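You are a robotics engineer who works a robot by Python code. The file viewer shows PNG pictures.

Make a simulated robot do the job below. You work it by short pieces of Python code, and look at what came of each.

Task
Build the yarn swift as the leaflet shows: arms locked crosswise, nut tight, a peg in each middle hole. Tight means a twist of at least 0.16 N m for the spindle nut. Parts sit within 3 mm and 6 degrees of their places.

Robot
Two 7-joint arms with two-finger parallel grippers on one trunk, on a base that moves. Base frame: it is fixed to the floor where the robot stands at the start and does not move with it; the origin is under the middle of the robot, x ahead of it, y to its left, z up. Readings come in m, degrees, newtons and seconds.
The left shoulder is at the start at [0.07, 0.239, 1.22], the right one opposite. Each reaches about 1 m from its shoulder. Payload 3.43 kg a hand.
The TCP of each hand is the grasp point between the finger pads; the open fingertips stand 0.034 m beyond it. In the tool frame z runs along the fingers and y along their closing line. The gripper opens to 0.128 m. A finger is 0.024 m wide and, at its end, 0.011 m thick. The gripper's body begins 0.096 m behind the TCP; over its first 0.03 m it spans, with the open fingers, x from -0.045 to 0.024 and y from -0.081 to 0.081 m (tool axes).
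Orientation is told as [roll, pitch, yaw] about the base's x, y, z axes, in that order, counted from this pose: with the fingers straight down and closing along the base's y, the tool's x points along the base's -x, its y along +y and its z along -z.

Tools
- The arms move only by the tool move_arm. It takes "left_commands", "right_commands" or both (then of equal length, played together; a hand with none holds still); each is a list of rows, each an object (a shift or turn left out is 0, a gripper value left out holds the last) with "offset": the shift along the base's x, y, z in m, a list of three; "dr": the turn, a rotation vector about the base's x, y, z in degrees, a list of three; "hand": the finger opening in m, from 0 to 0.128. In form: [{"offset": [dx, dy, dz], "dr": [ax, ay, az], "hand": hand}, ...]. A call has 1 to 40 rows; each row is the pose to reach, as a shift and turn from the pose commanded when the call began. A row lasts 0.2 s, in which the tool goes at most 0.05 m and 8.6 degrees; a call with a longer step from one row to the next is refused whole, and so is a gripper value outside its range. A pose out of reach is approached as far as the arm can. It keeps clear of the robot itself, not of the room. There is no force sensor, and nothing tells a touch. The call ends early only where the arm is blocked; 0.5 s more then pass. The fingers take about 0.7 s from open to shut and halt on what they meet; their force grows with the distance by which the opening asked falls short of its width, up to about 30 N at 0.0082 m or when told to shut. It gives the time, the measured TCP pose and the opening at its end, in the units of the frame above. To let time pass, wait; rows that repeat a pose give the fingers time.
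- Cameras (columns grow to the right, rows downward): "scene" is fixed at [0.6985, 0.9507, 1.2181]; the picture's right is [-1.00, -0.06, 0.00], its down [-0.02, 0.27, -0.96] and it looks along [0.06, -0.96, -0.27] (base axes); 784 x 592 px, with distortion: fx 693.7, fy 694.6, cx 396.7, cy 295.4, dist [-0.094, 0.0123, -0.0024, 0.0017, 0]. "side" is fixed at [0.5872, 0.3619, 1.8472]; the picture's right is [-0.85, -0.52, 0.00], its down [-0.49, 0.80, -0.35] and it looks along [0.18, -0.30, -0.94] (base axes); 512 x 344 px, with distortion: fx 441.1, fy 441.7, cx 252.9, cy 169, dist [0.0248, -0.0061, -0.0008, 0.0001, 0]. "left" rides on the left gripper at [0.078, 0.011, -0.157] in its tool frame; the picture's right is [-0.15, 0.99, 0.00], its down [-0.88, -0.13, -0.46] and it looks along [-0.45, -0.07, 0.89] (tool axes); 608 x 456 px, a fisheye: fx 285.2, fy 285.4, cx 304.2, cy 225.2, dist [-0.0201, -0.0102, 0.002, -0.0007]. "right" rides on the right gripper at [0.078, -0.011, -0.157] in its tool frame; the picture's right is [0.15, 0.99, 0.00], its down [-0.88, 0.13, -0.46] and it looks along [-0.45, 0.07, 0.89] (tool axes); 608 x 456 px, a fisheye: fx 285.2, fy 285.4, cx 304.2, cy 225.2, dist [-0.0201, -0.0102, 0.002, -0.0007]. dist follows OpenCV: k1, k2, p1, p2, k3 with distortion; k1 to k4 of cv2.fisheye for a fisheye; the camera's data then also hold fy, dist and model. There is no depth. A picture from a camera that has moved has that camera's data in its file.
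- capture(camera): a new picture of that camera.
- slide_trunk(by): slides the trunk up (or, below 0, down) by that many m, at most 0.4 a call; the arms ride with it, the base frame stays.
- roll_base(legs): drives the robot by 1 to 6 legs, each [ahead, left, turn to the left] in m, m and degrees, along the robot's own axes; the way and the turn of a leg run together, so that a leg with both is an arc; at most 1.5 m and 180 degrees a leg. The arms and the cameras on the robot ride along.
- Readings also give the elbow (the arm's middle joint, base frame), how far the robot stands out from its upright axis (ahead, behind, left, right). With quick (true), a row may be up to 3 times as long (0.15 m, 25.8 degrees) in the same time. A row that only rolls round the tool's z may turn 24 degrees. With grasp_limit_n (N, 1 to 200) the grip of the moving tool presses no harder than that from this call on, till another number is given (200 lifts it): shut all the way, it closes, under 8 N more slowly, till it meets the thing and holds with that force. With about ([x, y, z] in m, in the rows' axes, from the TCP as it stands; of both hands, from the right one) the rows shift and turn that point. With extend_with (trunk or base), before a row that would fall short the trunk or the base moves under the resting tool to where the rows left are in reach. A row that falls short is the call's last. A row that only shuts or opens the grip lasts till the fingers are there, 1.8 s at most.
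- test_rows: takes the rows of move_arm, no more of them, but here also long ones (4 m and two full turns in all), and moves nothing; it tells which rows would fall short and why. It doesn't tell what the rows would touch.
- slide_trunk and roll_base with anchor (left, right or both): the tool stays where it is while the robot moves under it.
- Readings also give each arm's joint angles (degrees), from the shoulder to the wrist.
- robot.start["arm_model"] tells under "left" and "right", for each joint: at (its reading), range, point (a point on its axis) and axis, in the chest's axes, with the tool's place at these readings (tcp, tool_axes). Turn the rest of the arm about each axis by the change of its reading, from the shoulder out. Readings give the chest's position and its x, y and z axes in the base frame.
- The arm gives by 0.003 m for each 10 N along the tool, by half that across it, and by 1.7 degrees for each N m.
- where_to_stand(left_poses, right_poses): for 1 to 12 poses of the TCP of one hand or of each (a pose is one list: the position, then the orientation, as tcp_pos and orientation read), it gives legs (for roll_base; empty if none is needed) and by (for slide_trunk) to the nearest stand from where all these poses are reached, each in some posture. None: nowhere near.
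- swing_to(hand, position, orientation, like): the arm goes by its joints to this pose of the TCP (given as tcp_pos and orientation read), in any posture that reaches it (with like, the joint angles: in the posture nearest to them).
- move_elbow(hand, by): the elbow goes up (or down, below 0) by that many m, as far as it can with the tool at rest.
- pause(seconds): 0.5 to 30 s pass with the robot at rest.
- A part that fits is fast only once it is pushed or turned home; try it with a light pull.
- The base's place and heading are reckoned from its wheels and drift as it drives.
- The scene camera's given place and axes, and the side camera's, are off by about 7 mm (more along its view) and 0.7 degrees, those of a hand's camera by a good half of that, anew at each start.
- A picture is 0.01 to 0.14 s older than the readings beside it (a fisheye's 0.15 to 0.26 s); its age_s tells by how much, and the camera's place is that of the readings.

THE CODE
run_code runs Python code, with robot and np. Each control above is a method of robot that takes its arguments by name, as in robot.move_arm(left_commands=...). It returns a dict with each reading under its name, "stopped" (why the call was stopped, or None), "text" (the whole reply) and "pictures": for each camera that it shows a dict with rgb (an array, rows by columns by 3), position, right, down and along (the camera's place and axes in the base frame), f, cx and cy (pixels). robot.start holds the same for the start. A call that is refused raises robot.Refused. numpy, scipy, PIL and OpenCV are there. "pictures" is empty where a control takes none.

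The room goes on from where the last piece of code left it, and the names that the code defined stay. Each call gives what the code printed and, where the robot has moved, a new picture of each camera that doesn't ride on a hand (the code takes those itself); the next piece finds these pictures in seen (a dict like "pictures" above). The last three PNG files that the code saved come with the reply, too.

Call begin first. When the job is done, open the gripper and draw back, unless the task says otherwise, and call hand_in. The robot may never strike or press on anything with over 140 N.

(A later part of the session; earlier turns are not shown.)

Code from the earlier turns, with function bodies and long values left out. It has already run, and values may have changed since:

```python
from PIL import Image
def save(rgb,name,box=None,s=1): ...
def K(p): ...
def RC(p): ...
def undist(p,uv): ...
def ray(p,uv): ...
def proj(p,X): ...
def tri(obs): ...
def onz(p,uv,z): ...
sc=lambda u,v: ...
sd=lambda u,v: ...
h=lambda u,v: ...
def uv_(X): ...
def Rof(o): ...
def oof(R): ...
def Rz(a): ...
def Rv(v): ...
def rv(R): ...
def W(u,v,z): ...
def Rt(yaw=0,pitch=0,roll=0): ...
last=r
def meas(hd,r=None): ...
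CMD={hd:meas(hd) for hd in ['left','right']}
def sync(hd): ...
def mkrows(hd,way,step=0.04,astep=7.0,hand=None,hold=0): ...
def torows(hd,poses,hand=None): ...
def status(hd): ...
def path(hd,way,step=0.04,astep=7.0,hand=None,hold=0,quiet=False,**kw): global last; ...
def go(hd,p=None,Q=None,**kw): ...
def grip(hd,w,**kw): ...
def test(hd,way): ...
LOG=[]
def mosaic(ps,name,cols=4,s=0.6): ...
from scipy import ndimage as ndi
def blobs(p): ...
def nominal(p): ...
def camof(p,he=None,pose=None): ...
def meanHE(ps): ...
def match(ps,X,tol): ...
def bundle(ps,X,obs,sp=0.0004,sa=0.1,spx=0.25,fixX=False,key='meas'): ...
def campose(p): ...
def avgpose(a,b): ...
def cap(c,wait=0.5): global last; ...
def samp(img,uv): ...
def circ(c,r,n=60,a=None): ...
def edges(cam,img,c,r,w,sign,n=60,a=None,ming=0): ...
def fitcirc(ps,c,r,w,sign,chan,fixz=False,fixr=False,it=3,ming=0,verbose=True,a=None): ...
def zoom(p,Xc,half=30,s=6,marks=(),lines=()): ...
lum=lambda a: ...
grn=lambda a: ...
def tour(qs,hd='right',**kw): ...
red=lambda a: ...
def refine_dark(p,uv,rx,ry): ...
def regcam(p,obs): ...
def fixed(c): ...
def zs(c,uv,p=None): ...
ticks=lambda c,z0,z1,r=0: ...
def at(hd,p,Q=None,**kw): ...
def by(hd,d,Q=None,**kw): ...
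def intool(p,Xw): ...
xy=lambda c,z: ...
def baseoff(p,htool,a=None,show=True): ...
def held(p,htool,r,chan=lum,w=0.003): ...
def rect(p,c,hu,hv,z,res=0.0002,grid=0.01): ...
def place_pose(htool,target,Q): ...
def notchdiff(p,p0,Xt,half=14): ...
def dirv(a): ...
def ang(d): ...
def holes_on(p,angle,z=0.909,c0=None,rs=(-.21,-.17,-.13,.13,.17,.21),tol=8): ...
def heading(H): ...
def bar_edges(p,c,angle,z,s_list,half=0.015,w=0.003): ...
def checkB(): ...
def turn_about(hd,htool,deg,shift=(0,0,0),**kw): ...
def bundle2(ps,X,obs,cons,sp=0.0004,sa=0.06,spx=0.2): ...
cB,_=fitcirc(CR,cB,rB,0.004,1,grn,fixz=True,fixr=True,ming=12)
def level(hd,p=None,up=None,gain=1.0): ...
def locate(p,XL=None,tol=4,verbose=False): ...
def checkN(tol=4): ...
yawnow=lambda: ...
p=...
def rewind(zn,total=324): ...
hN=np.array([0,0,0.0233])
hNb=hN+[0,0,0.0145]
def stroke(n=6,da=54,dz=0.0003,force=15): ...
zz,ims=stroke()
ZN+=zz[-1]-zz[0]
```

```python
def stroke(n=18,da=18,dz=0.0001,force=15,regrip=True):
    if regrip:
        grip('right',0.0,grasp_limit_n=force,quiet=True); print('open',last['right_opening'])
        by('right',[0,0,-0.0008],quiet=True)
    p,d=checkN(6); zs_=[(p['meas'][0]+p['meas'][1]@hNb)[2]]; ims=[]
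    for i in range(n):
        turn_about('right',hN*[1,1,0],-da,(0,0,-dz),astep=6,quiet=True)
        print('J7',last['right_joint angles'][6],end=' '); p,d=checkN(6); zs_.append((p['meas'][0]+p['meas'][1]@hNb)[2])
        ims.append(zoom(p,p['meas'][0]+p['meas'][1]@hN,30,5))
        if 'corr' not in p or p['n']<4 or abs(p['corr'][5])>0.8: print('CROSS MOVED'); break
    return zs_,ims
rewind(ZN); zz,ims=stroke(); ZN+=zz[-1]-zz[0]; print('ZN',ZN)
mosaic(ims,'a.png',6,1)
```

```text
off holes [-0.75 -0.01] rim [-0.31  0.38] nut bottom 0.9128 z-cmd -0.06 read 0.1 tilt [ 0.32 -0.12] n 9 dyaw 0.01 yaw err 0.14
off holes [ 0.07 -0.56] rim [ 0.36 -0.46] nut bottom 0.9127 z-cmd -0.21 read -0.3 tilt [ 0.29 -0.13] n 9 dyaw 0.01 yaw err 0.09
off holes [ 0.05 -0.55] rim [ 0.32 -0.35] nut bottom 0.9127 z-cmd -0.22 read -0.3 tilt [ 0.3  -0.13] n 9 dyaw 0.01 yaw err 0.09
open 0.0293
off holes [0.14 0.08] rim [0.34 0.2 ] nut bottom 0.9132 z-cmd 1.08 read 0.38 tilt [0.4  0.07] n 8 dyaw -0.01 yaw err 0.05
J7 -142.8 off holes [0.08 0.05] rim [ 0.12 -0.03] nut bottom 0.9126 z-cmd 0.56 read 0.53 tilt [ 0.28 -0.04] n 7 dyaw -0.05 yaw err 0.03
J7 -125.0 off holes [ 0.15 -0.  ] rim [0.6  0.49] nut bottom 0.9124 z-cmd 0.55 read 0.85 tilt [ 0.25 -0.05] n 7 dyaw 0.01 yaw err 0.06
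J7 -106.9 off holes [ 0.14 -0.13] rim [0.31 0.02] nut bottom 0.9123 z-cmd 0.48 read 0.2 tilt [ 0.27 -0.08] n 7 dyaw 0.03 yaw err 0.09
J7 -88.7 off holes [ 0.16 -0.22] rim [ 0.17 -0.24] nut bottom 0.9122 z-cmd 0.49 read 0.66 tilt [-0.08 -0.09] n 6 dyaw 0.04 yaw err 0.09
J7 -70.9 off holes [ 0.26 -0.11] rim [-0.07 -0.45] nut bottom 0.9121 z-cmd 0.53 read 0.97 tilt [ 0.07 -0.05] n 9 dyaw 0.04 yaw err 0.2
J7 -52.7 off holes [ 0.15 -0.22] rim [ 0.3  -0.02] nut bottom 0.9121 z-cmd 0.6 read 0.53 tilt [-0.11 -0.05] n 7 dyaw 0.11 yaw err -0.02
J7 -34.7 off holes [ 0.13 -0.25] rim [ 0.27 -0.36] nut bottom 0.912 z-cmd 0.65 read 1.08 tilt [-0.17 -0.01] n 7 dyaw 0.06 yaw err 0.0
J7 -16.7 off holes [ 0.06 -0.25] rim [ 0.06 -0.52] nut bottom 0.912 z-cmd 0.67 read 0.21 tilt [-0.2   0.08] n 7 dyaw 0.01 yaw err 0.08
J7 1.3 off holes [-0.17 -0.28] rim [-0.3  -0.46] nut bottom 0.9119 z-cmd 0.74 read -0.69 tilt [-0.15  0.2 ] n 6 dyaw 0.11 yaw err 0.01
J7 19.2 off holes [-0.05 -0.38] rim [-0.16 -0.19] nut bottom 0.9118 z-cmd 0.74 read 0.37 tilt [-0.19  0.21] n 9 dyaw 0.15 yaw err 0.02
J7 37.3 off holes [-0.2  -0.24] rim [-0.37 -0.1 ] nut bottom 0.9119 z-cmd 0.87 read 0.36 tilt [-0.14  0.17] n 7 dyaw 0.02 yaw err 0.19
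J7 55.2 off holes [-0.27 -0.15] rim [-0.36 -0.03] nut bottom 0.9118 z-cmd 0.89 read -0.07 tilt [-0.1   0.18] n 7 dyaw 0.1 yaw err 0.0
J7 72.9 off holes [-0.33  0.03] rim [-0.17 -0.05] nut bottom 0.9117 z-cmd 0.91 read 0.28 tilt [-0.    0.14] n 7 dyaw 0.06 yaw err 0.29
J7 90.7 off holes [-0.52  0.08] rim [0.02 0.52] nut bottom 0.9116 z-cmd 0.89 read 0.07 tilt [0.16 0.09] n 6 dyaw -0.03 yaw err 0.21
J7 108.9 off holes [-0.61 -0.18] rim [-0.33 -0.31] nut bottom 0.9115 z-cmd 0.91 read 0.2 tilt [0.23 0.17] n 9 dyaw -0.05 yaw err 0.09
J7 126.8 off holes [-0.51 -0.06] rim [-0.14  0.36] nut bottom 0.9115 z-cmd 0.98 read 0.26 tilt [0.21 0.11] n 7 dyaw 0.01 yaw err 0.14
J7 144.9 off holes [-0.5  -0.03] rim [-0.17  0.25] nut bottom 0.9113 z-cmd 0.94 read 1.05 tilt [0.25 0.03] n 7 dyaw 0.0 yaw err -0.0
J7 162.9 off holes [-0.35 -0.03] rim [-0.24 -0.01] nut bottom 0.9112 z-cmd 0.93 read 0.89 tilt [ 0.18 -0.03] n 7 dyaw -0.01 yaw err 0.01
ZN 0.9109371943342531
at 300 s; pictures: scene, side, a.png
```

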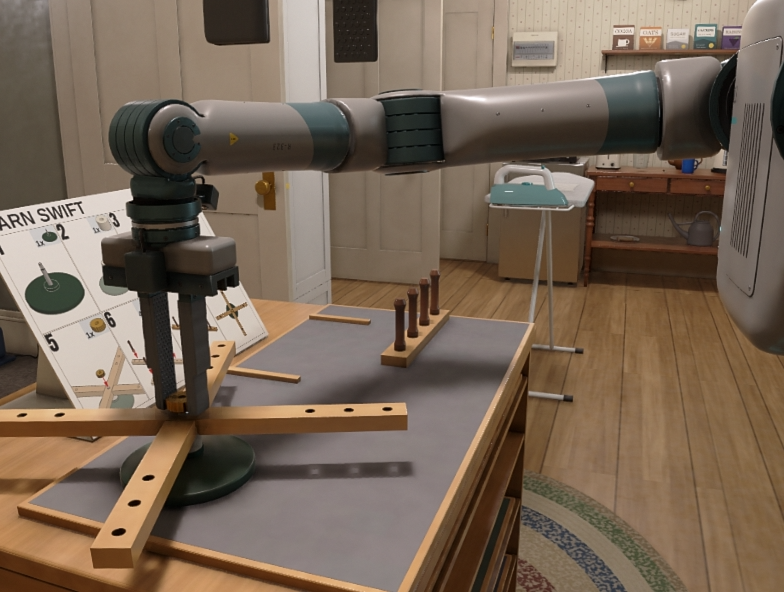

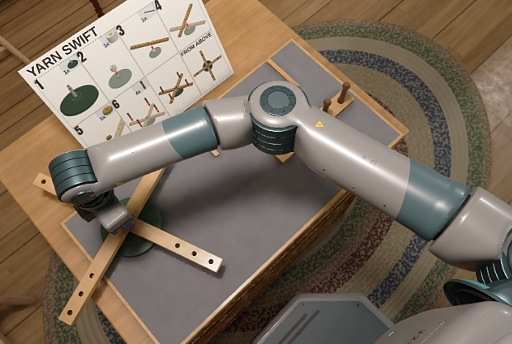

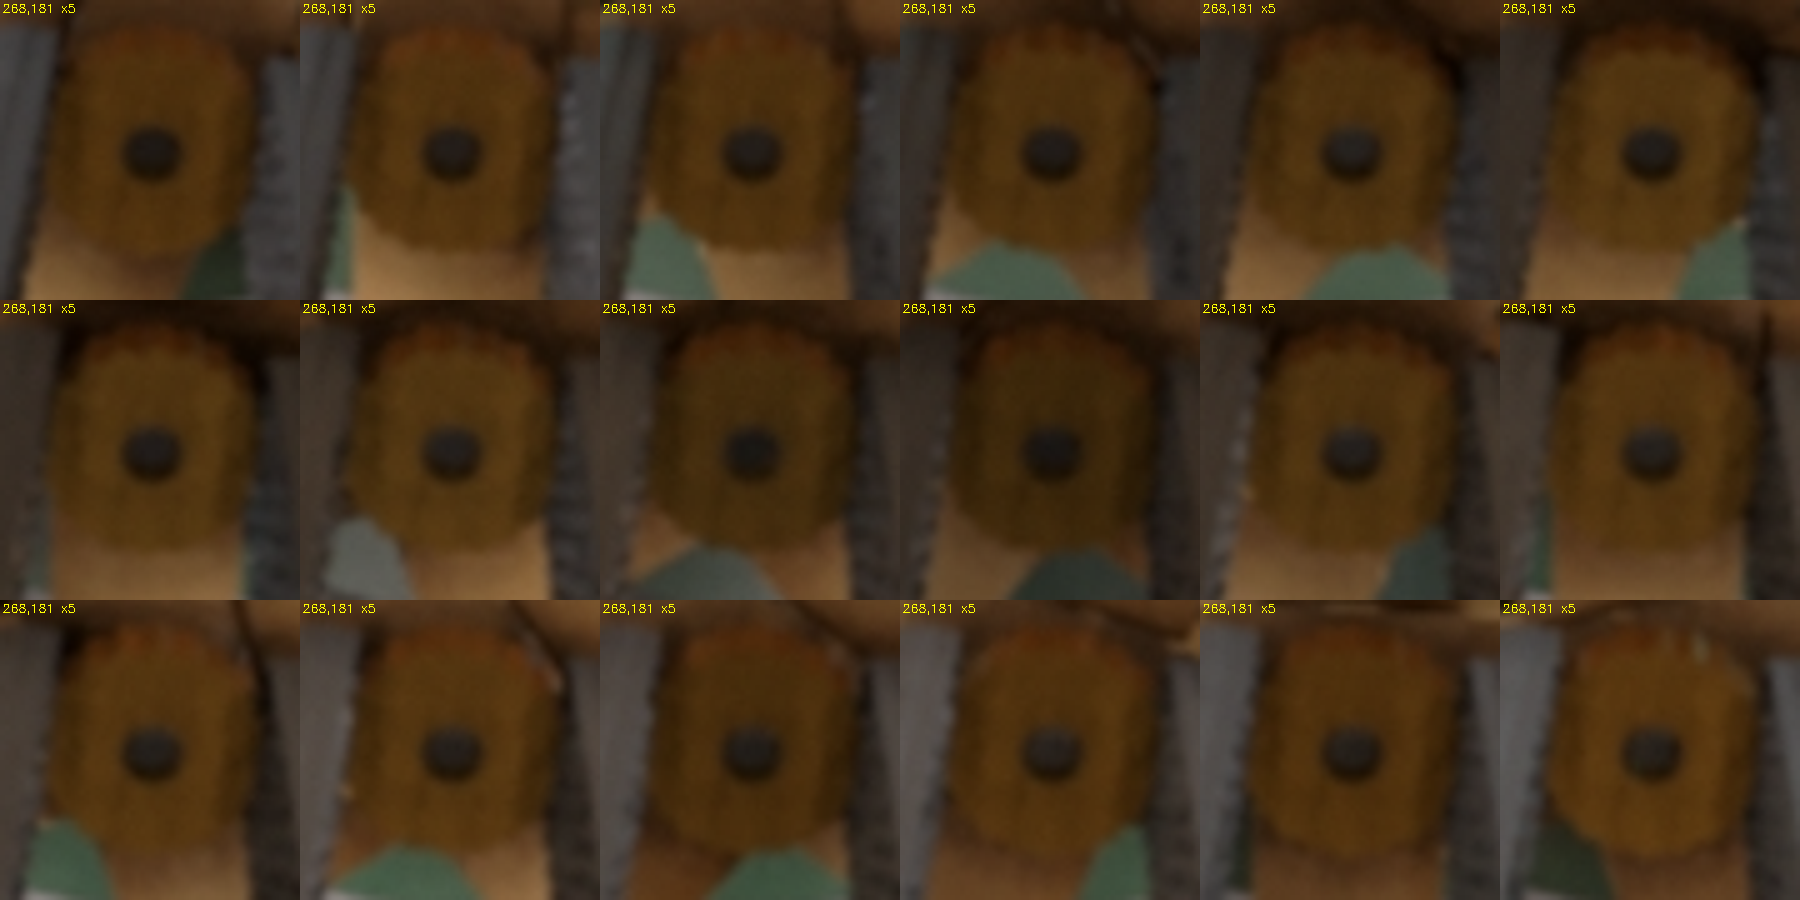

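```python
ZN=0.9111
rewind(ZN); i0=len(LOG); zz,ims=stroke(); ZN+=zz[-1]-zz[0]; print('ZN',ZN)
mosaic(ims,'a.png',6,1)
def polar(p,r0,r1,z,n=360):
    cm=camof(p,None,(np.zeros(3),np.eye(3))); a=np.radians(np.arange(n)*360/n); img=p['rgb'][:,:,0].astype(float)
    return np.mean([samp(img,proj(cm,np.c_[r*np.cos(a),r*np.sin(a),np.full(n,z)])) for r in np.linspace(r0,r1,8)],axis=0)
def strip(ps,name):
    rows=[]
    for p in ps:
        o=[]
        for (r0,r1,z) in [(0.007,0.013,0.0233),(0.0145,0.0165,0.0233)]:
            s=polar(p,r0,r1,z); s=(s-ndi.gaussian_filter1d(s,8,mode='wrap'))/s.mean(); o.append(np.clip(128+s*(2500 if r0<0.01 else 1000),0,255))
        rows.append(np.concatenate(o))
    Image.fromarray(np.array(rows).astype(np.uint8)).resize((1440,30*len(rows)),Image.NEAREST).save(name)
strip([q for q in LOG[i0:] if q['cam']=='right'],'b.png')
```

```text
off holes [ 0.04 -0.46] rim [ 0.33 -0.28] nut bottom 0.9119 z-cmd 0.76 read 1.36 tilt [ 0.07 -0.24] n 8 dyaw 0.12 yaw err 0.09
open 0.0298
off holes [-0.07 -0.16] rim [0.24 0.06] nut bottom 0.9117 z-cmd 1.43 read 2.06 tilt [ 0.1  -0.19] n 8 dyaw 0.12 yaw err 0.01
J7 -143.0 off holes [0.39 0.26] rim [0.48 0.19] nut bottom 0.9112 z-cmd 1.0 read 0.97 tilt [0.32 0.02] n 7 dyaw 0.06 yaw err 0.1
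J7 -125.1 off holes [0.48 0.06] rim [0.94 0.42] nut bottom 0.911 z-cmd 0.89 read 0.11 tilt [0.48 0.03] n 7 dyaw 0.0 yaw err 0.1
J7 -107.1 off holes [ 0.5  -0.15] rim [ 0.44 -0.25] nut bottom 0.9108 z-cmd 0.84 read -0.17 tilt [ 0.29 -0.05] n 7 dyaw 0.03 yaw err 0.24
J7 -88.6 off holes [ 0.44 -0.37] rim [ 0.27 -0.33] nut bottom 0.9106 z-cmd 0.69 read 0.63 tilt [ 0.14 -0.2 ] n 6 dyaw 0.04 yaw err -0.02
J7 -70.9 off holes [ 0.54 -0.32] rim [ 0.32 -0.52] nut bottom 0.9107 z-cmd 0.87 read 0.8 tilt [ 0.02 -0.22] n 9 dyaw 0.06 yaw err 0.18
J7 -52.7 off holes [ 0.34 -0.55] rim [ 0.41 -0.2 ] nut bottom 0.9106 z-cmd 0.93 read 0.63 tilt [-0.09 -0.22] n 7 dyaw 0.09 yaw err 0.07
J7 -34.7 off holes [ 0.19 -0.57] rim [ 0.16 -0.69] nut bottom 0.9106 z-cmd 0.98 read -0.14 tilt [-0.12 -0.14] n 7 dyaw 0.12 yaw err 0.03
J7 -16.5 off holes [-0.   -0.61] rim [ 0.19 -0.7 ] nut bottom 0.9105 z-cmd 1.0 read 0.25 tilt [-0.28 -0.06] n 7 dyaw 0.11 yaw err -0.01
J7 1.4 off holes [-0.32 -0.61] rim [-0.51 -0.47] nut bottom 0.9104 z-cmd 1.02 read 0.23 tilt [-0.26 -0.02] n 6 dyaw 0.1 yaw err 0.06
J7 19.4 off holes [-0.39 -0.62] rim [-0.61 -0.4 ] nut bottom 0.9105 z-cmd 1.19 read 0.96 tilt [-0.26  0.07] n 8 dyaw 0.19 yaw err -0.03
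J7 37.3 off holes [-0.52 -0.45] rim [-0.64 -0.38] nut bottom 0.9104 z-cmd 1.2 read 0.17 tilt [-0.23  0.1 ] n 7 dyaw 0.18 yaw err -0.07
J7 55.3 off holes [-0.62 -0.19] rim [-0.49  0.12] nut bottom 0.9103 z-cmd 1.22 read 0.01 tilt [-0.23  0.06] n 7 dyaw 0.19 yaw err -0.12
J7 73.2 off holes [-0.69 -0.01] rim [-0.63  0.03] nut bottom 0.9102 z-cmd 1.22 read -0.22 tilt [-0.08  0.12] n 7 dyaw 0.19 yaw err -0.13
J7 91.2 off holes [-0.87  0.19] rim [-0.56  0.39] nut bottom 0.9102 z-cmd 1.26 read 1.14 tilt [-0.02  0.15] n 6 dyaw 0.04 yaw err -0.11
J7 109.1 off holes [-0.93  0.02] rim [-0.48  0.25] nut bottom 0.91 z-cmd 1.25 read 1.09 tilt [0.11 0.32] n 9 dyaw -0.03 yaw err -0.09
J7 127.0 off holes [-0.74  0.27] rim [-0.4   0.51] nut bottom 0.91 z-cmd 1.32 read 1.39 tilt [0.14 0.31] n 7 dyaw 0.07 yaw err -0.17
J7 145.0 off holes [-0.57  0.33] rim [-0.1   1.07] nut bottom 0.9099 z-cmd 1.27 read 0.84 tilt [0.2  0.26] n 7 dyaw 0.03 yaw err -0.23
J7 162.9 off holes [-0.36  0.37] rim [-0.21  0.36] nut bottom 0.9097 z-cmd 1.19 read 1.17 tilt [0.21 0.2 ] n 7 dyaw 0.04 yaw err -0.13
ZN 0.9090571001302615
at 336 s; pictures: scene, side, a.png, b.png
```

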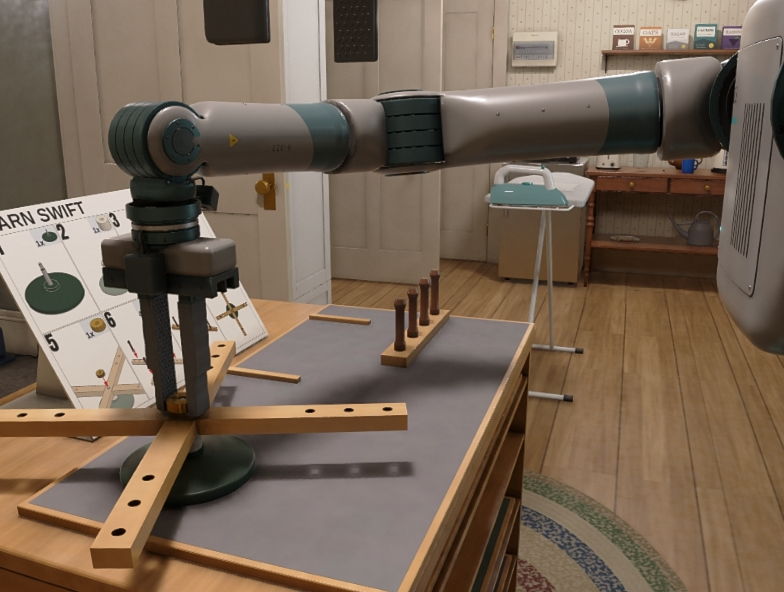

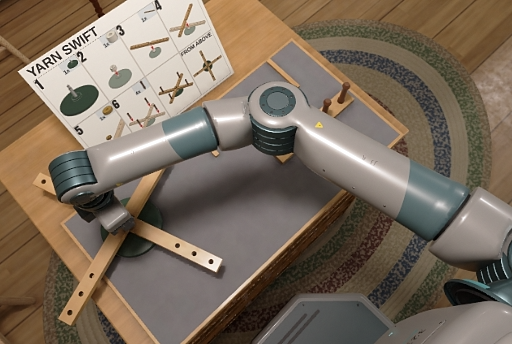

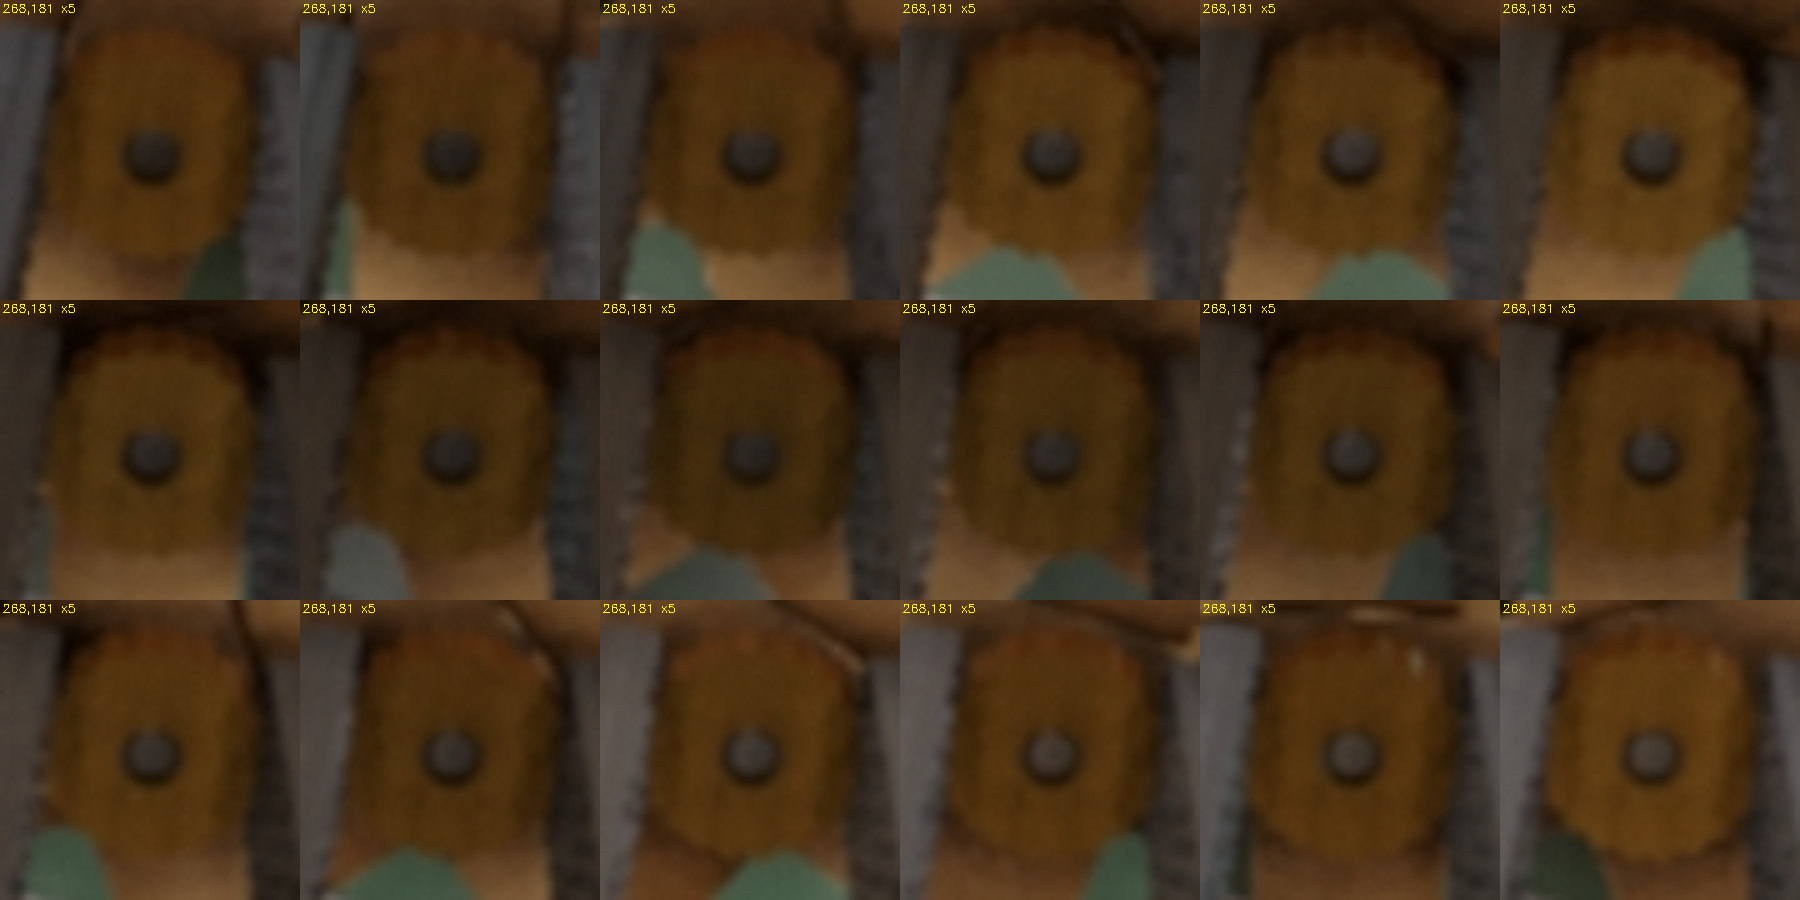

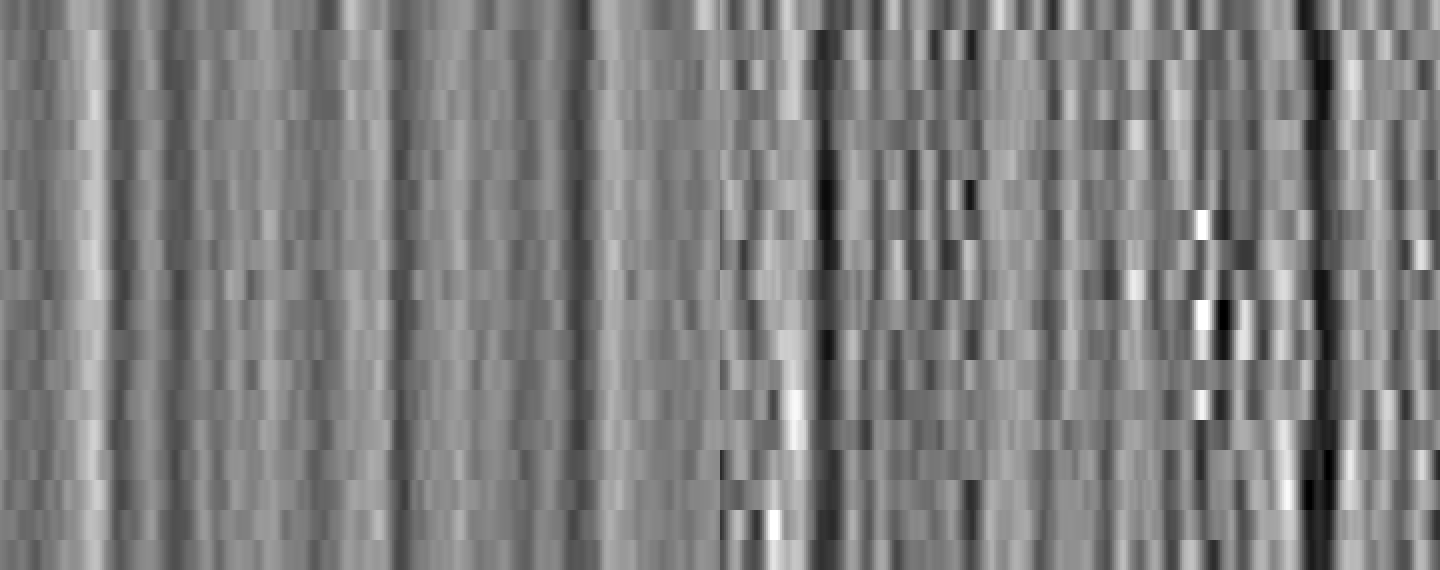

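```python
def knurl(p,z=0.0238):
    hh=held(p,np.array([0,0,z]),0.004,red)
    cm=camof(p,None,(np.zeros(3),np.eye(3))); img=p['rgb'].astype(float); out=[]
    for a0,a1,r0,r1,zz_,ch in [(-45,45,0.0155,0.016,z+0.004,img[:,:,0]),(135,225,0.015,0.0168,z,img[:,:,2])]:
        a=np.radians(np.arange(a0,a1,1.0))
        s=np.mean([samp(ch,proj(cm,np.c_[hh[0]+r*np.cos(a),r*np.sin(a),np.full(len(a),zz_)])) for r in np.linspace(r0,r1,5)],axis=0)
        s=(s-ndi.gaussian_filter1d(s,6,mode='nearest'))/s.mean()*np.hanning(len(s))
        f=(s*np.exp(-24j*a)).sum(); out+=[round(float(np.degrees(np.angle(f))/24),1),round(float(abs(f)),2)]
    return out
for q in [q for q in LOG[i0:] if q['cam']=='right']: print(knurl(q),end='; ')
print()
ZN=0.9095
rewind(ZN)
def fine(n,da=7,dz=0.00004):
    ims=[]
    for i in range(n):
        turn_about('right',hN*[1,1,0],-da,(0,0,-dz),astep=3.5,quiet=True)
        print('J7',last['right_joint angles'][6],end=' '); p,d=checkN(8); print('      knurl',knurl(p))
        ims.append(zoom(p,p['meas'][0]+p['meas'][1]@hN,30,5))
        if 'corr' not in p or p['n']<4 or abs(p['corr'][5])>0.8: print('CROSS MOVED'); break
    return ims
grip('right',0.0,grasp_limit_n=15,quiet=True); by('right',[0,0,-0.0008],quiet=True)
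p,d=checkN(); print(knurl(p))
ims=fine(18)
mosaic(ims,'a.png',6,1)
```

```text
[0.1, 0.53, 4.8, 0.62]; [-3.3, 0.36, -0.3, 0.98]; [-2.2, 0.5, 3.5, 0.91]; [-5.0, 0.32, 4.7, 1.5]; [-2.9, 0.47, 4.8, 1.36]; [-1.3, 0.69, 5.0, 1.93]; [-3.2, 0.25, 3.2, 0.81]; [-5.1, 0.4, 5.4, 1.18]; [-5.8, 0.92, 6.2, 0.86]; [-2.7, 0.34, 4.3, 1.56]; [-3.2, 0.26, 3.9, 1.44]; [-4.0, 0.48, 5.0, 1.33]; [-5.8, 0.43, 5.3, 0.91]; [-5.2, 0.76, 6.4, 0.6]; [-3.5, 0.32, 2.3, 0.97]; [-7.2, 0.54, -6.1, 2.12]; [-5.9, 0.14, 7.3, 0.18]; [6.2, 0.49, 7.4, 0.09]; [-7.4, 0.5, -3.1, 0.75]; 
off holes [-0.4   0.22] rim [0.02 0.49] nut bottom 0.9094 z-cmd -0.06 read 0.87 tilt [0.44 0.15] n 8 dyaw 0.07 yaw err 0.17
off holes [-0.12 -0.19] rim [ 0.14 -0.21] nut bottom 0.9096 z-cmd 0.93 read 1.16 tilt [0.37 0.01] n 8 dyaw -0.0 yaw err 0.17
[-4.0, 0.18, -5.0, 0.37]
J7 -153.8 off holes [-0.28 -0.22] rim [-0.2  -0.24] nut bottom 0.9095 z-cmd 0.79 read 1.21 tilt [ 0.07 -0.02] n 8 dyaw 0.04 yaw err 0.12
      knurl [6.6, 0.11, 4.6, 1.24]
J7 -146.7 off holes [-0.32 -0.17] rim [-0.3  -0.31] nut bottom 0.9094 z-cmd 0.79 read 1.21 tilt [ 0.19 -0.08] n 7 dyaw 0.1 yaw err -0.09
      knurl [3.8, 0.35, 5.6, 0.78]
J7 -140.0 off holes [-0.28 -0.19] rim [-0.02 -0.1 ] nut bottom 0.9094 z-cmd 0.79 read 1.12 tilt [ 0.08 -0.22] n 7 dyaw 0.03 yaw err 0.3
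      knurl [3.6, 0.42, 6.3, 0.57]
J7 -132.6 off holes [-0.32 -0.18] rim [-0.18 -0.25] nut bottom 0.9093 z-cmd 0.75 read 1.69 tilt [ 0.11 -0.3 ] n 7 dyaw 0.1 yaw err -0.08
      knurl [5.8, 0.29, -5.1, 0.35]
J7 -125.8 off holes [-0.34 -0.15] rim [-0.16 -0.19] nut bottom 0.9093 z-cmd 0.75 read 0.69 tilt [ 0.04 -0.36] n 7 dyaw 0.06 yaw err 0.2
      knurl [6.3, 0.38, -4.1, 1.12]
J7 -118.9 off holes [-0.34 -0.16] rim [-0.24 -0.09] nut bottom 0.9092 z-cmd 0.71 read 1.2 tilt [ 0.1  -0.25] n 7 dyaw 0.15 yaw err 0.08
      knurl [1.9, 0.08, -3.5, 1.39]
J7 -111.9 off holes [-0.31 -0.12] rim [-0.27 -0.29] nut bottom 0.9091 z-cmd 0.7 read 1.16 tilt [ 0.04 -0.14] n 7 dyaw 0.13 yaw err 0.16
      knurl [4.1, 0.24, -3.8, 0.93]
J7 -104.9 off holes [-0.34 -0.06] rim [-0.06  0.12] nut bottom 0.9091 z-cmd 0.69 read 1.51 tilt [-0.01 -0.2 ] n 7 dyaw 0.07 yaw err 0.29
      knurl [5.4, 0.21, -3.2, 1.18]
J7 -97.5 off holes [-0.24 -0.22] rim [-0.44 -0.29] nut bottom 0.909 z-cmd 0.69 read 1.44 tilt [-0.04 -0.07] n 7 dyaw 0.09 yaw err -0.12
      knurl [4.7, 0.64, -4.3, 2.11]
J7 -90.8 off holes [-0.31 -0.08] rim [-0.39 -0.25] nut bottom 0.909 z-cmd 0.66 read 1.03 tilt [-0.1  -0.07] n 6 dyaw 0.11 yaw err 0.18
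      knurl [6.3, 0.45, -1.2, 0.96]
J7 -84.1 off holes [-0.25 -0.05] rim [-0.39 -0.16] nut bottom 0.9089 z-cmd 0.64 read 1.41 tilt [ 0.14 -0.06] n 8 dyaw 0.11 yaw err 0.18
      knurl [-7.1, 0.34, -3.6, 1.12]
J7 -77.0 off holes [-0.13  0.11] rim [-0.36 -0.01] nut bottom 0.9089 z-cmd 0.66 read 1.74 tilt [ 0.08 -0.04] n 8 dyaw 0.11 yaw err 0.13
      knurl [-7.3, 0.44, -1.4, 1.24]
J7 -70.1 off holes [-0.11  0.11] rim [-0.16  0.23] nut bottom 0.9089 z-cmd 0.68 read 1.66 tilt [ 0.1  -0.19] n 9 dyaw 0.08 yaw err 0.23
      knurl [-1.3, 0.13, -4.4, 0.75]
J7 -63.0 off holes [-0.08  0.11] rim [-0.29  0.02] nut bottom 0.9089 z-cmd 0.77 read 1.33 tilt [ 0.01 -0.07] n 8 dyaw 0.1 yaw err 0.11
      knurl [4.9, 0.05, 4.2, 0.28]
J7 -56.0 off holes [-0.06  0.16] rim [-0.03  0.37] nut bottom 0.9088 z-cmd 0.73 read -0.35 tilt [-0.06 -0.07] n 7 dyaw 0.13 yaw err 0.32
      knurl [4.7, 0.39, -3.1, 0.48]
J7 -48.5 off holes [-0.02  0.14] rim [0.09 0.27] nut bottom 0.9088 z-cmd 0.79 read 0.73 tilt [-0.16 -0.16] n 7 dyaw 0.12 yaw err -0.04
      knurl [6.7, 0.22, -5.6, 0.6]
J7 -41.8 off holes [0.   0.16] rim [-0.11  0.03] nut bottom 0.9088 z-cmd 0.77 read 0.95 tilt [-0.23 -0.17] n 7 dyaw 0.14 yaw err 0.27
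      knurl [5.2, 0.37, -1.6, 0.5]
J7 -34.6 off holes [0.05 0.18] rim [0.26 0.09] nut bottom 0.9088 z-cmd 0.81 read 0.29 tilt [-0.12 -0.08] n 7 dyaw 0.14 yaw err -0.14
      knurl [-7.1, 0.15, -3.5, 0.47]
at 369 s; pictures: scene, side, a.png
```

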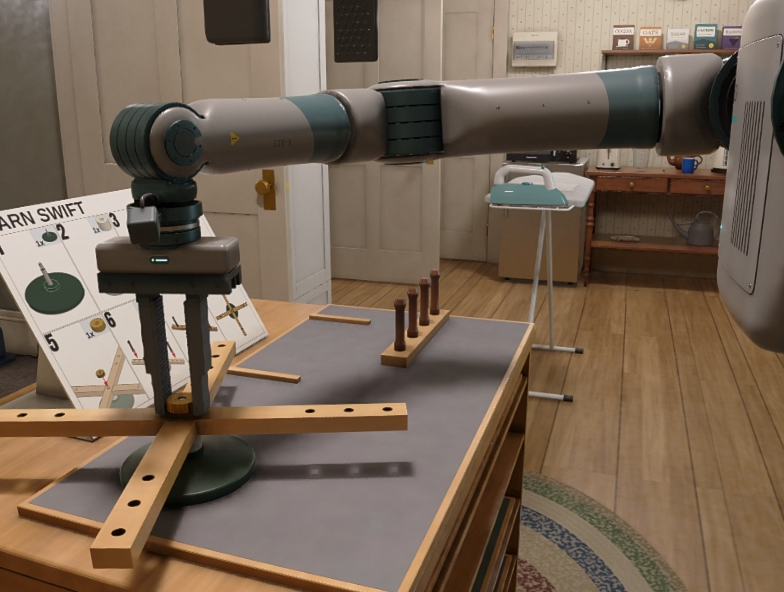

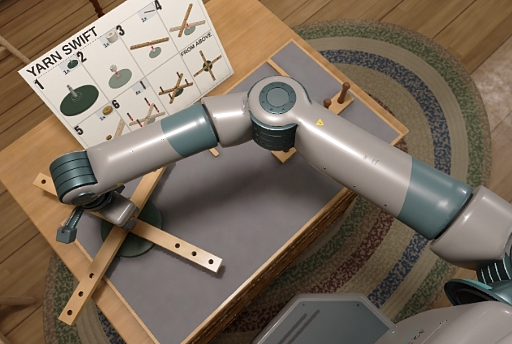

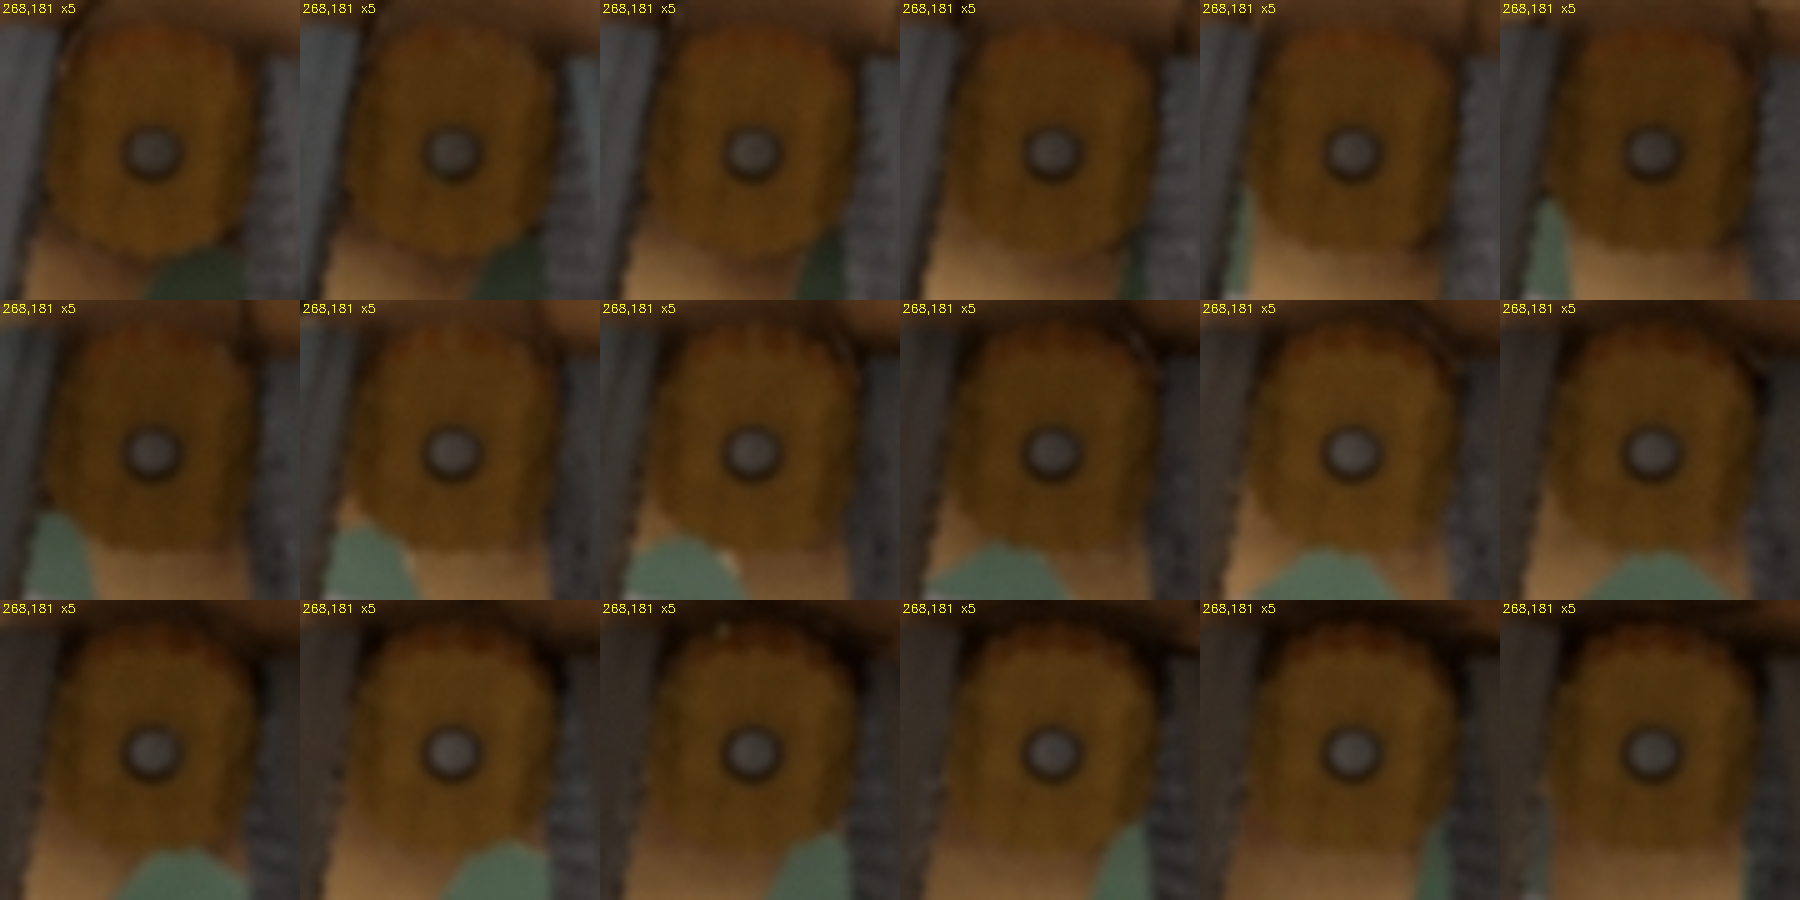

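```python
ims=fine(18)
mosaic(ims,'a.png',6,1)
Image.fromarray(zoom(fixed('scene'),xy(cB,0.915),35,12)).save('b.png')
```

```text
J7 -27.6 off holes [0.02 0.16] rim [ 0.17 -0.12] nut bottom 0.9088 z-cmd 0.83 read 0.15 tilt [-0.31  0.13] n 7 dyaw 0.21 yaw err 0.03
      knurl [2.7, 0.46, -1.8, 0.48]
J7 -20.9 off holes [0.04 0.16] rim [0.19 0.03] nut bottom 0.9087 z-cmd 0.82 read 0.02 tilt [-0.2   0.17] n 7 dyaw 0.24 yaw err 0.25
      knurl [1.9, 0.49, -1.2, 0.36]
J7 -13.9 off holes [0.05 0.05] rim [ 0.11 -0.13] nut bottom 0.9087 z-cmd 0.8 read 0.15 tilt [-0.44  0.17] n 7 dyaw 0.17 yaw err 0.45
      knurl [1.6, 0.56, -3.2, 0.79]
J7 -7.3 off holes [-0.19 -0.12] rim [ 0.14 -0.37] nut bottom 0.9086 z-cmd 0.78 read 0.13 tilt [-0.09  0.09] n 7 dyaw 0.18 yaw err 0.58
      knurl [4.7, 0.4, -2.9, 0.41]
J7 0.0 off holes [0.05 0.21] rim [0.02 0.07] nut bottom 0.9086 z-cmd 0.82 read 0.1 tilt [-0.24  0.22] n 6 dyaw 0.18 yaw err 0.39
      knurl [6.3, 0.74, 0.2, 1.8]
J7 7.1 off holes [-0.15 -0.46] rim [-0.18 -0.44] nut bottom 0.9087 z-cmd 0.94 read 0.76 tilt [-0.22  0.32] n 8 dyaw 0.24 yaw err 0.29
      knurl [-1.3, 0.34, 7.3, 1.16]
J7 14.3 off holes [-0.17 -0.33] rim [-0.29 -0.3 ] nut bottom 0.9086 z-cmd 0.91 read 0.24 tilt [-0.26  0.34] n 8 dyaw 0.16 yaw err 0.17
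      knurl [4.4, 0.51, -2.8, 0.67]
J7 21.4 off holes [-0.11 -0.45] rim [-0.26 -0.28] nut bottom 0.9086 z-cmd 0.96 read 1.04 tilt [-0.29  0.29] n 9 dyaw 0.28 yaw err 0.1
      knurl [-0.7, 0.47, 4.0, 1.29]
J7 28.3 off holes [-0.44 -0.68] rim [-0.73 -0.55] nut bottom 0.9088 z-cmd 1.16 read 1.21 tilt [-0.22  0.06] n 8 dyaw 0.23 yaw err -0.08
      knurl [1.0, 0.2, -4.3, 0.93]
J7 35.1 off holes [ 0.12 -0.12] rim [0.07 0.06] nut bottom 0.9087 z-cmd 1.14 read 0.72 tilt [-0.19  0.  ] n 7 dyaw 0.28 yaw err -0.05
      knurl [-5.2, 0.14, 2.0, 0.52]
J7 41.8 off holes [0.26 0.03] rim [0.21 0.25] nut bottom 0.9089 z-cmd 1.35 read 1.7 tilt [0.02 0.14] n 7 dyaw 0.27 yaw err 0.24
      knurl [-7.0, 0.38, 7.0, 0.9]
J7 48.9 off holes [-0.29 -0.22] rim [-0.35  0.05] nut bottom 0.9089 z-cmd 1.36 read 1.34 tilt [-0.15  0.04] n 7 dyaw 0.13 yaw err 0.46
      knurl [0.2, 0.23, -3.7, 0.71]
J7 55.8 off holes [-0.11 -0.14] rim [-0.06 -0.14] nut bottom 0.9088 z-cmd 1.36 read 0.92 tilt [0.01 0.02] n 7 dyaw 0.19 yaw err 0.32
      knurl [6.1, 0.32, 4.6, 0.89]
J7 63.0 off holes [ 0.08 -0.03] rim [0.13 0.1 ] nut bottom 0.9087 z-cmd 1.28 read 1.18 tilt [-0.13  0.2 ] n 7 dyaw 0.29 yaw err 0.19
      knurl [-1.5, 0.73, -5.6, 0.52]
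J7 70.1 off holes [ 0.2  -0.06] rim [0.23 0.09] nut bottom 0.9087 z-cmd 1.36 read 1.14 tilt [0.11 0.15] n 7 dyaw 0.26 yaw err 0.01
      knurl [3.9, 0.68, 3.4, 0.1]
J7 76.6 off holes [ 0.1  -0.05] rim [0.33 0.17] nut bottom 0.9087 z-cmd 1.31 read 1.73 tilt [0.23 0.05] n 7 dyaw 0.22 yaw err 0.35
      knurl [-4.4, 0.81, 6.7, 0.23]
J7 84.0 off holes [ 0.21 -0.03] rim [ 0.43 -0.11] nut bottom 0.9086 z-cmd 1.33 read 1.58 tilt [0.11 0.19] n 7 dyaw 0.24 yaw err 0.05
      knurl [2.3, 0.54, -7.1, 1.16]
J7 90.3 off holes [-0.7   0.27] rim [-0.28  0.53] nut bottom 0.9085 z-cmd 1.26 read 0.95 tilt [0.23 0.13] n 6 dyaw 0.13 yaw err 0.55
      knurl [-7.5, 0.51, 1.2, 1.64]
at 393 s; pictures: scene, side, a.png, b.png
```

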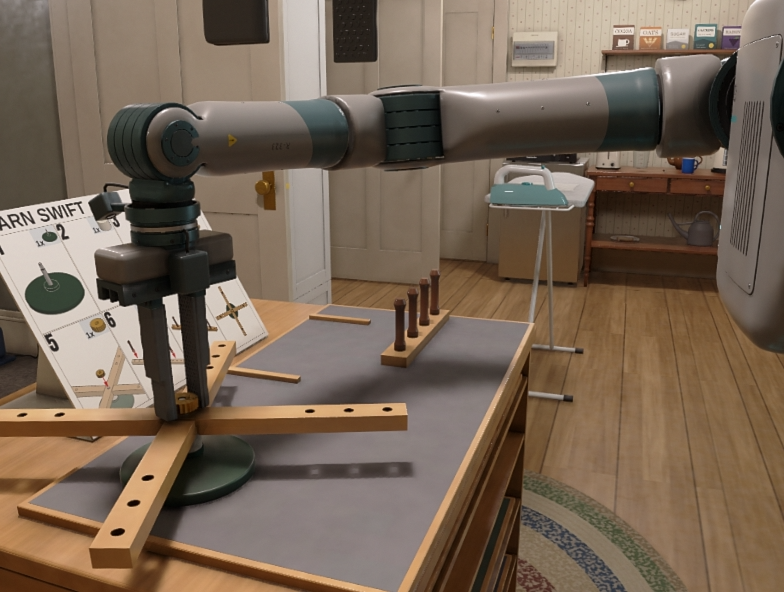

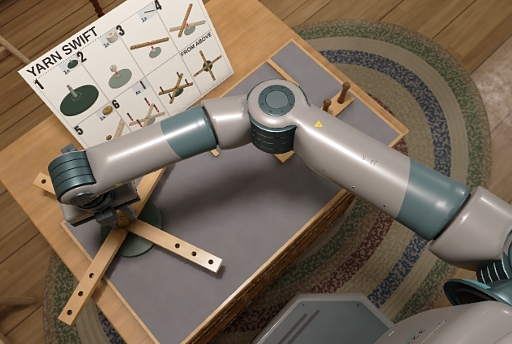

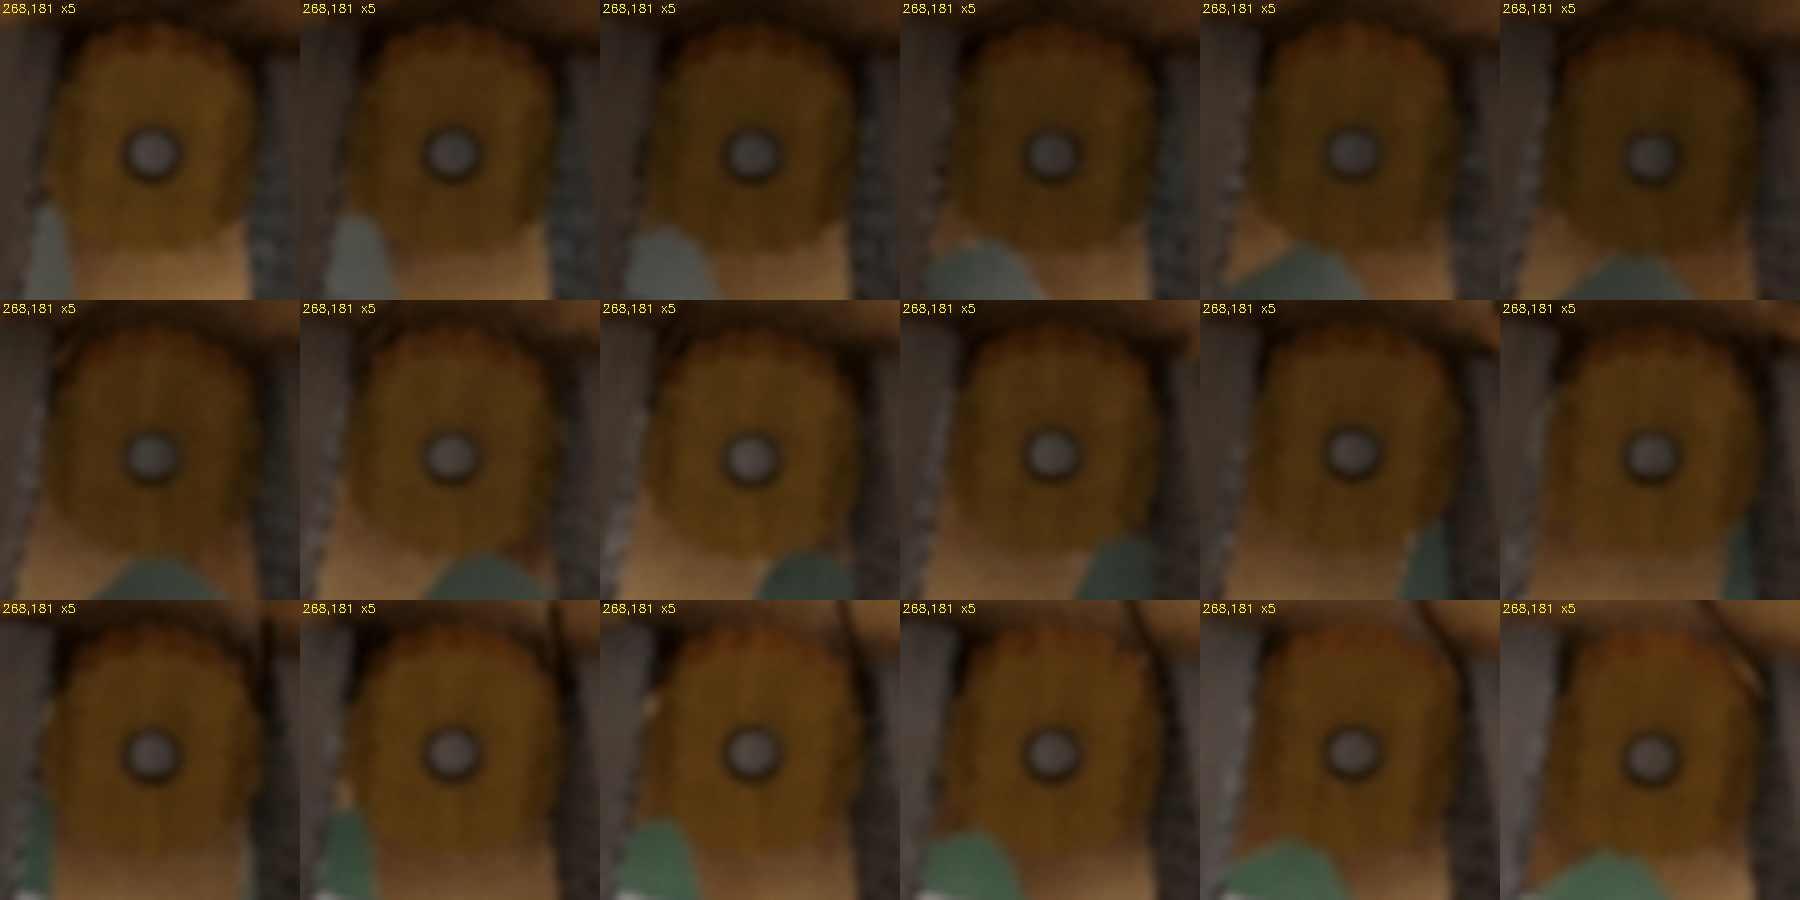

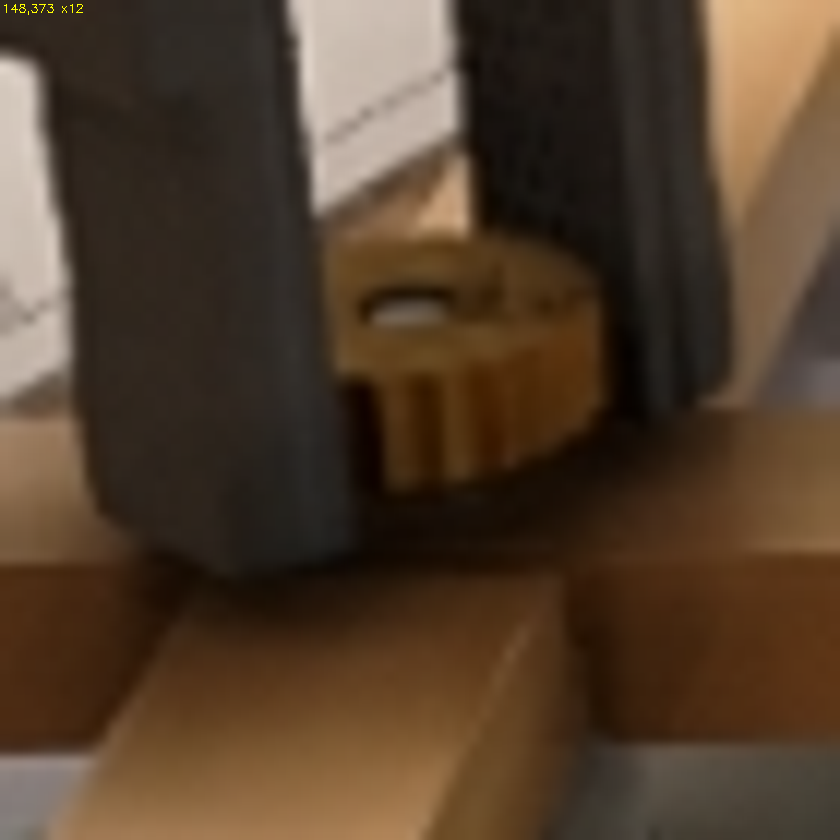

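```python
def yawvis(p):
    t,Q=p['meas']; return rv(Q@p['cmd'][1].T)[2]
p1=cap('right'); locate(p1)
grip('right',0.044,quiet=True)
p2=cap('right'); locate(p2); print('yaw lag loaded/unloaded',yawvis(p1),yawvis(p2),'reads',rv(p1['meas0'][1]@p1['cmd'][1].T)[2],rv(p2['meas0'][1]@p2['cmd'][1].T)[2])
# rewind to a place with many landmarks, take a baseline with open fingers
turn_about('right',hN*[1,1,0],150,(0,0,0.9100+0.0378-CMD['right'][0][2]),astep=15,quiet=True)
for i in range(3):
    p,d=checkN(6)
    if np.linalg.norm(d)<0.0005: break
    by('right',d*0.6,quiet=True)
def tw(n,da=2):
    out=[]
    for i in range(n):
        turn_about('right',hN*[1,1,0],-da,quiet=True)
        p=cap('right'); locate(p,tol=8)
        rd=rv(p['meas0'][1]@p['cmd'][1].T)[2]; out.append((rd,yawvis(p)))
        print('J7',p['J'][6],'lag read %.2f vis %.2f'%out[-1],'n',p['n'],'knurl',knurl(p),'open',p['open'])
        if abs(p['corr'][5])>2.5: print('cross moved'); break
    return np.array(out)
base=tw(8); print(base.mean(0))
turn_about('right',hN*[1,1,0],20,quiet=True); tw(2)
grip('right',0.0,grasp_limit_n=30,quiet=True); by('right',[0,0,-0.0006],quiet=True)
ld=tw(10); print(ld.mean(0))
```

```text
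yaw lag loaded/unloaded 0.6770513340683497 0.16264276016211357 reads 0.541084103978026 -0.05612854674969106
off holes [-0.5  -0.06] rim [-0.59  0.04] nut bottom 0.9117 z-cmd 1.67 read 1.59 tilt [-0.19 -0.08] n 8 dyaw 0.33 yaw err -0.17
off holes [ 0.49 -0.07] rim [0.45 0.09] nut bottom 0.9115 z-cmd 1.49 read 1.43 tilt [-0.19 -0.01] n 8 dyaw 0.24 yaw err -0.17
J7 -56.9 lag read 0.24 vis 0.60 n 8 knurl [4.4, 0.42, -3.7, 0.17] open 0.0438
J7 -54.3 lag read 0.15 vis 0.33 n 7 knurl [5.1, 0.53, 0.4, 0.47] open 0.0438
J7 -52.5 lag read 0.10 vis 0.34 n 7 knurl [-7.1, 0.66, 1.7, 0.26] open 0.0438
J7 -50.5 lag read 0.04 vis 0.34 n 7 knurl [-6.2, 0.56, 2.9, 0.35] open 0.0438
J7 -48.6 lag read 0.09 vis 0.32 n 7 knurl [-3.6, 0.37, 6.8, 0.27] open 0.0438
J7 -46.7 lag read 0.05 vis 0.33 n 7 knurl [-0.5, 0.62, 3.1, 0.05] open 0.0438
J7 -44.1 lag read 0.07 vis 0.34 n 7 knurl [-1.4, 0.47, -6.0, 0.3] open 0.0438
J7 -42.3 lag read 0.21 vis 0.34 n 7 knurl [1.5, 0.56, -5.7, 0.29] open 0.0438
[0.118  0.3698]
J7 -60.8 lag read 0.28 vis 0.62 n 8 knurl [-4.2, 0.17, -7.5, 0.47] open 0.0438
J7 -58.3 lag read 0.07 vis 0.22 n 8 knurl [3.4, 0.44, -5.9, 0.31] open 0.0438
J7 -56.2 lag read -0.16 vis 0.22 n 8 knurl [6.1, 0.42, -3.4, 0.42] open 0.0291
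J7 -54.2 lag read -0.13 vis 0.18 n 7 knurl [7.3, 0.63, -0.0, 0.44] open 0.0286
J7 -52.4 lag read -0.33 vis -0.00 n 7 knurl [-6.6, 0.67, 1.7, 0.68] open 0.0283
J7 -51.1 lag read 0.30 vis 0.60 n 7 knurl [-5.9, 0.65, 3.8, 0.7] open 0.028
J7 -48.9 lag read 0.50 vis 0.76 n 7 knurl [-3.7, 0.51, 4.4, 0.65] open 0.028
J7 -47.0 lag read 0.74 vis 0.97 n 7 knurl [-3.7, 0.61, 5.0, 0.5] open 0.028
J7 -44.9 lag read 0.43 vis 0.78 n 7 knurl [-4.1, 0.71, 4.2, 0.7] open 0.028
J7 -43.0 lag read 0.62 vis 0.96 n 7 knurl [-3.3, 0.67, 3.9, 0.71] open 0.028
J7 -41.4 lag read 1.02 vis 1.40 n 7 knurl [-1.5, 0.57, 5.0, 0.72] open 0.028
J7 -39.4 lag read 0.85 vis 1.17 n 7 knurl [1.3, 0.34, 7.3, 0.62] open 0.0281
[0.385  0.7034]
at 423 s; pictures: scene, side
```

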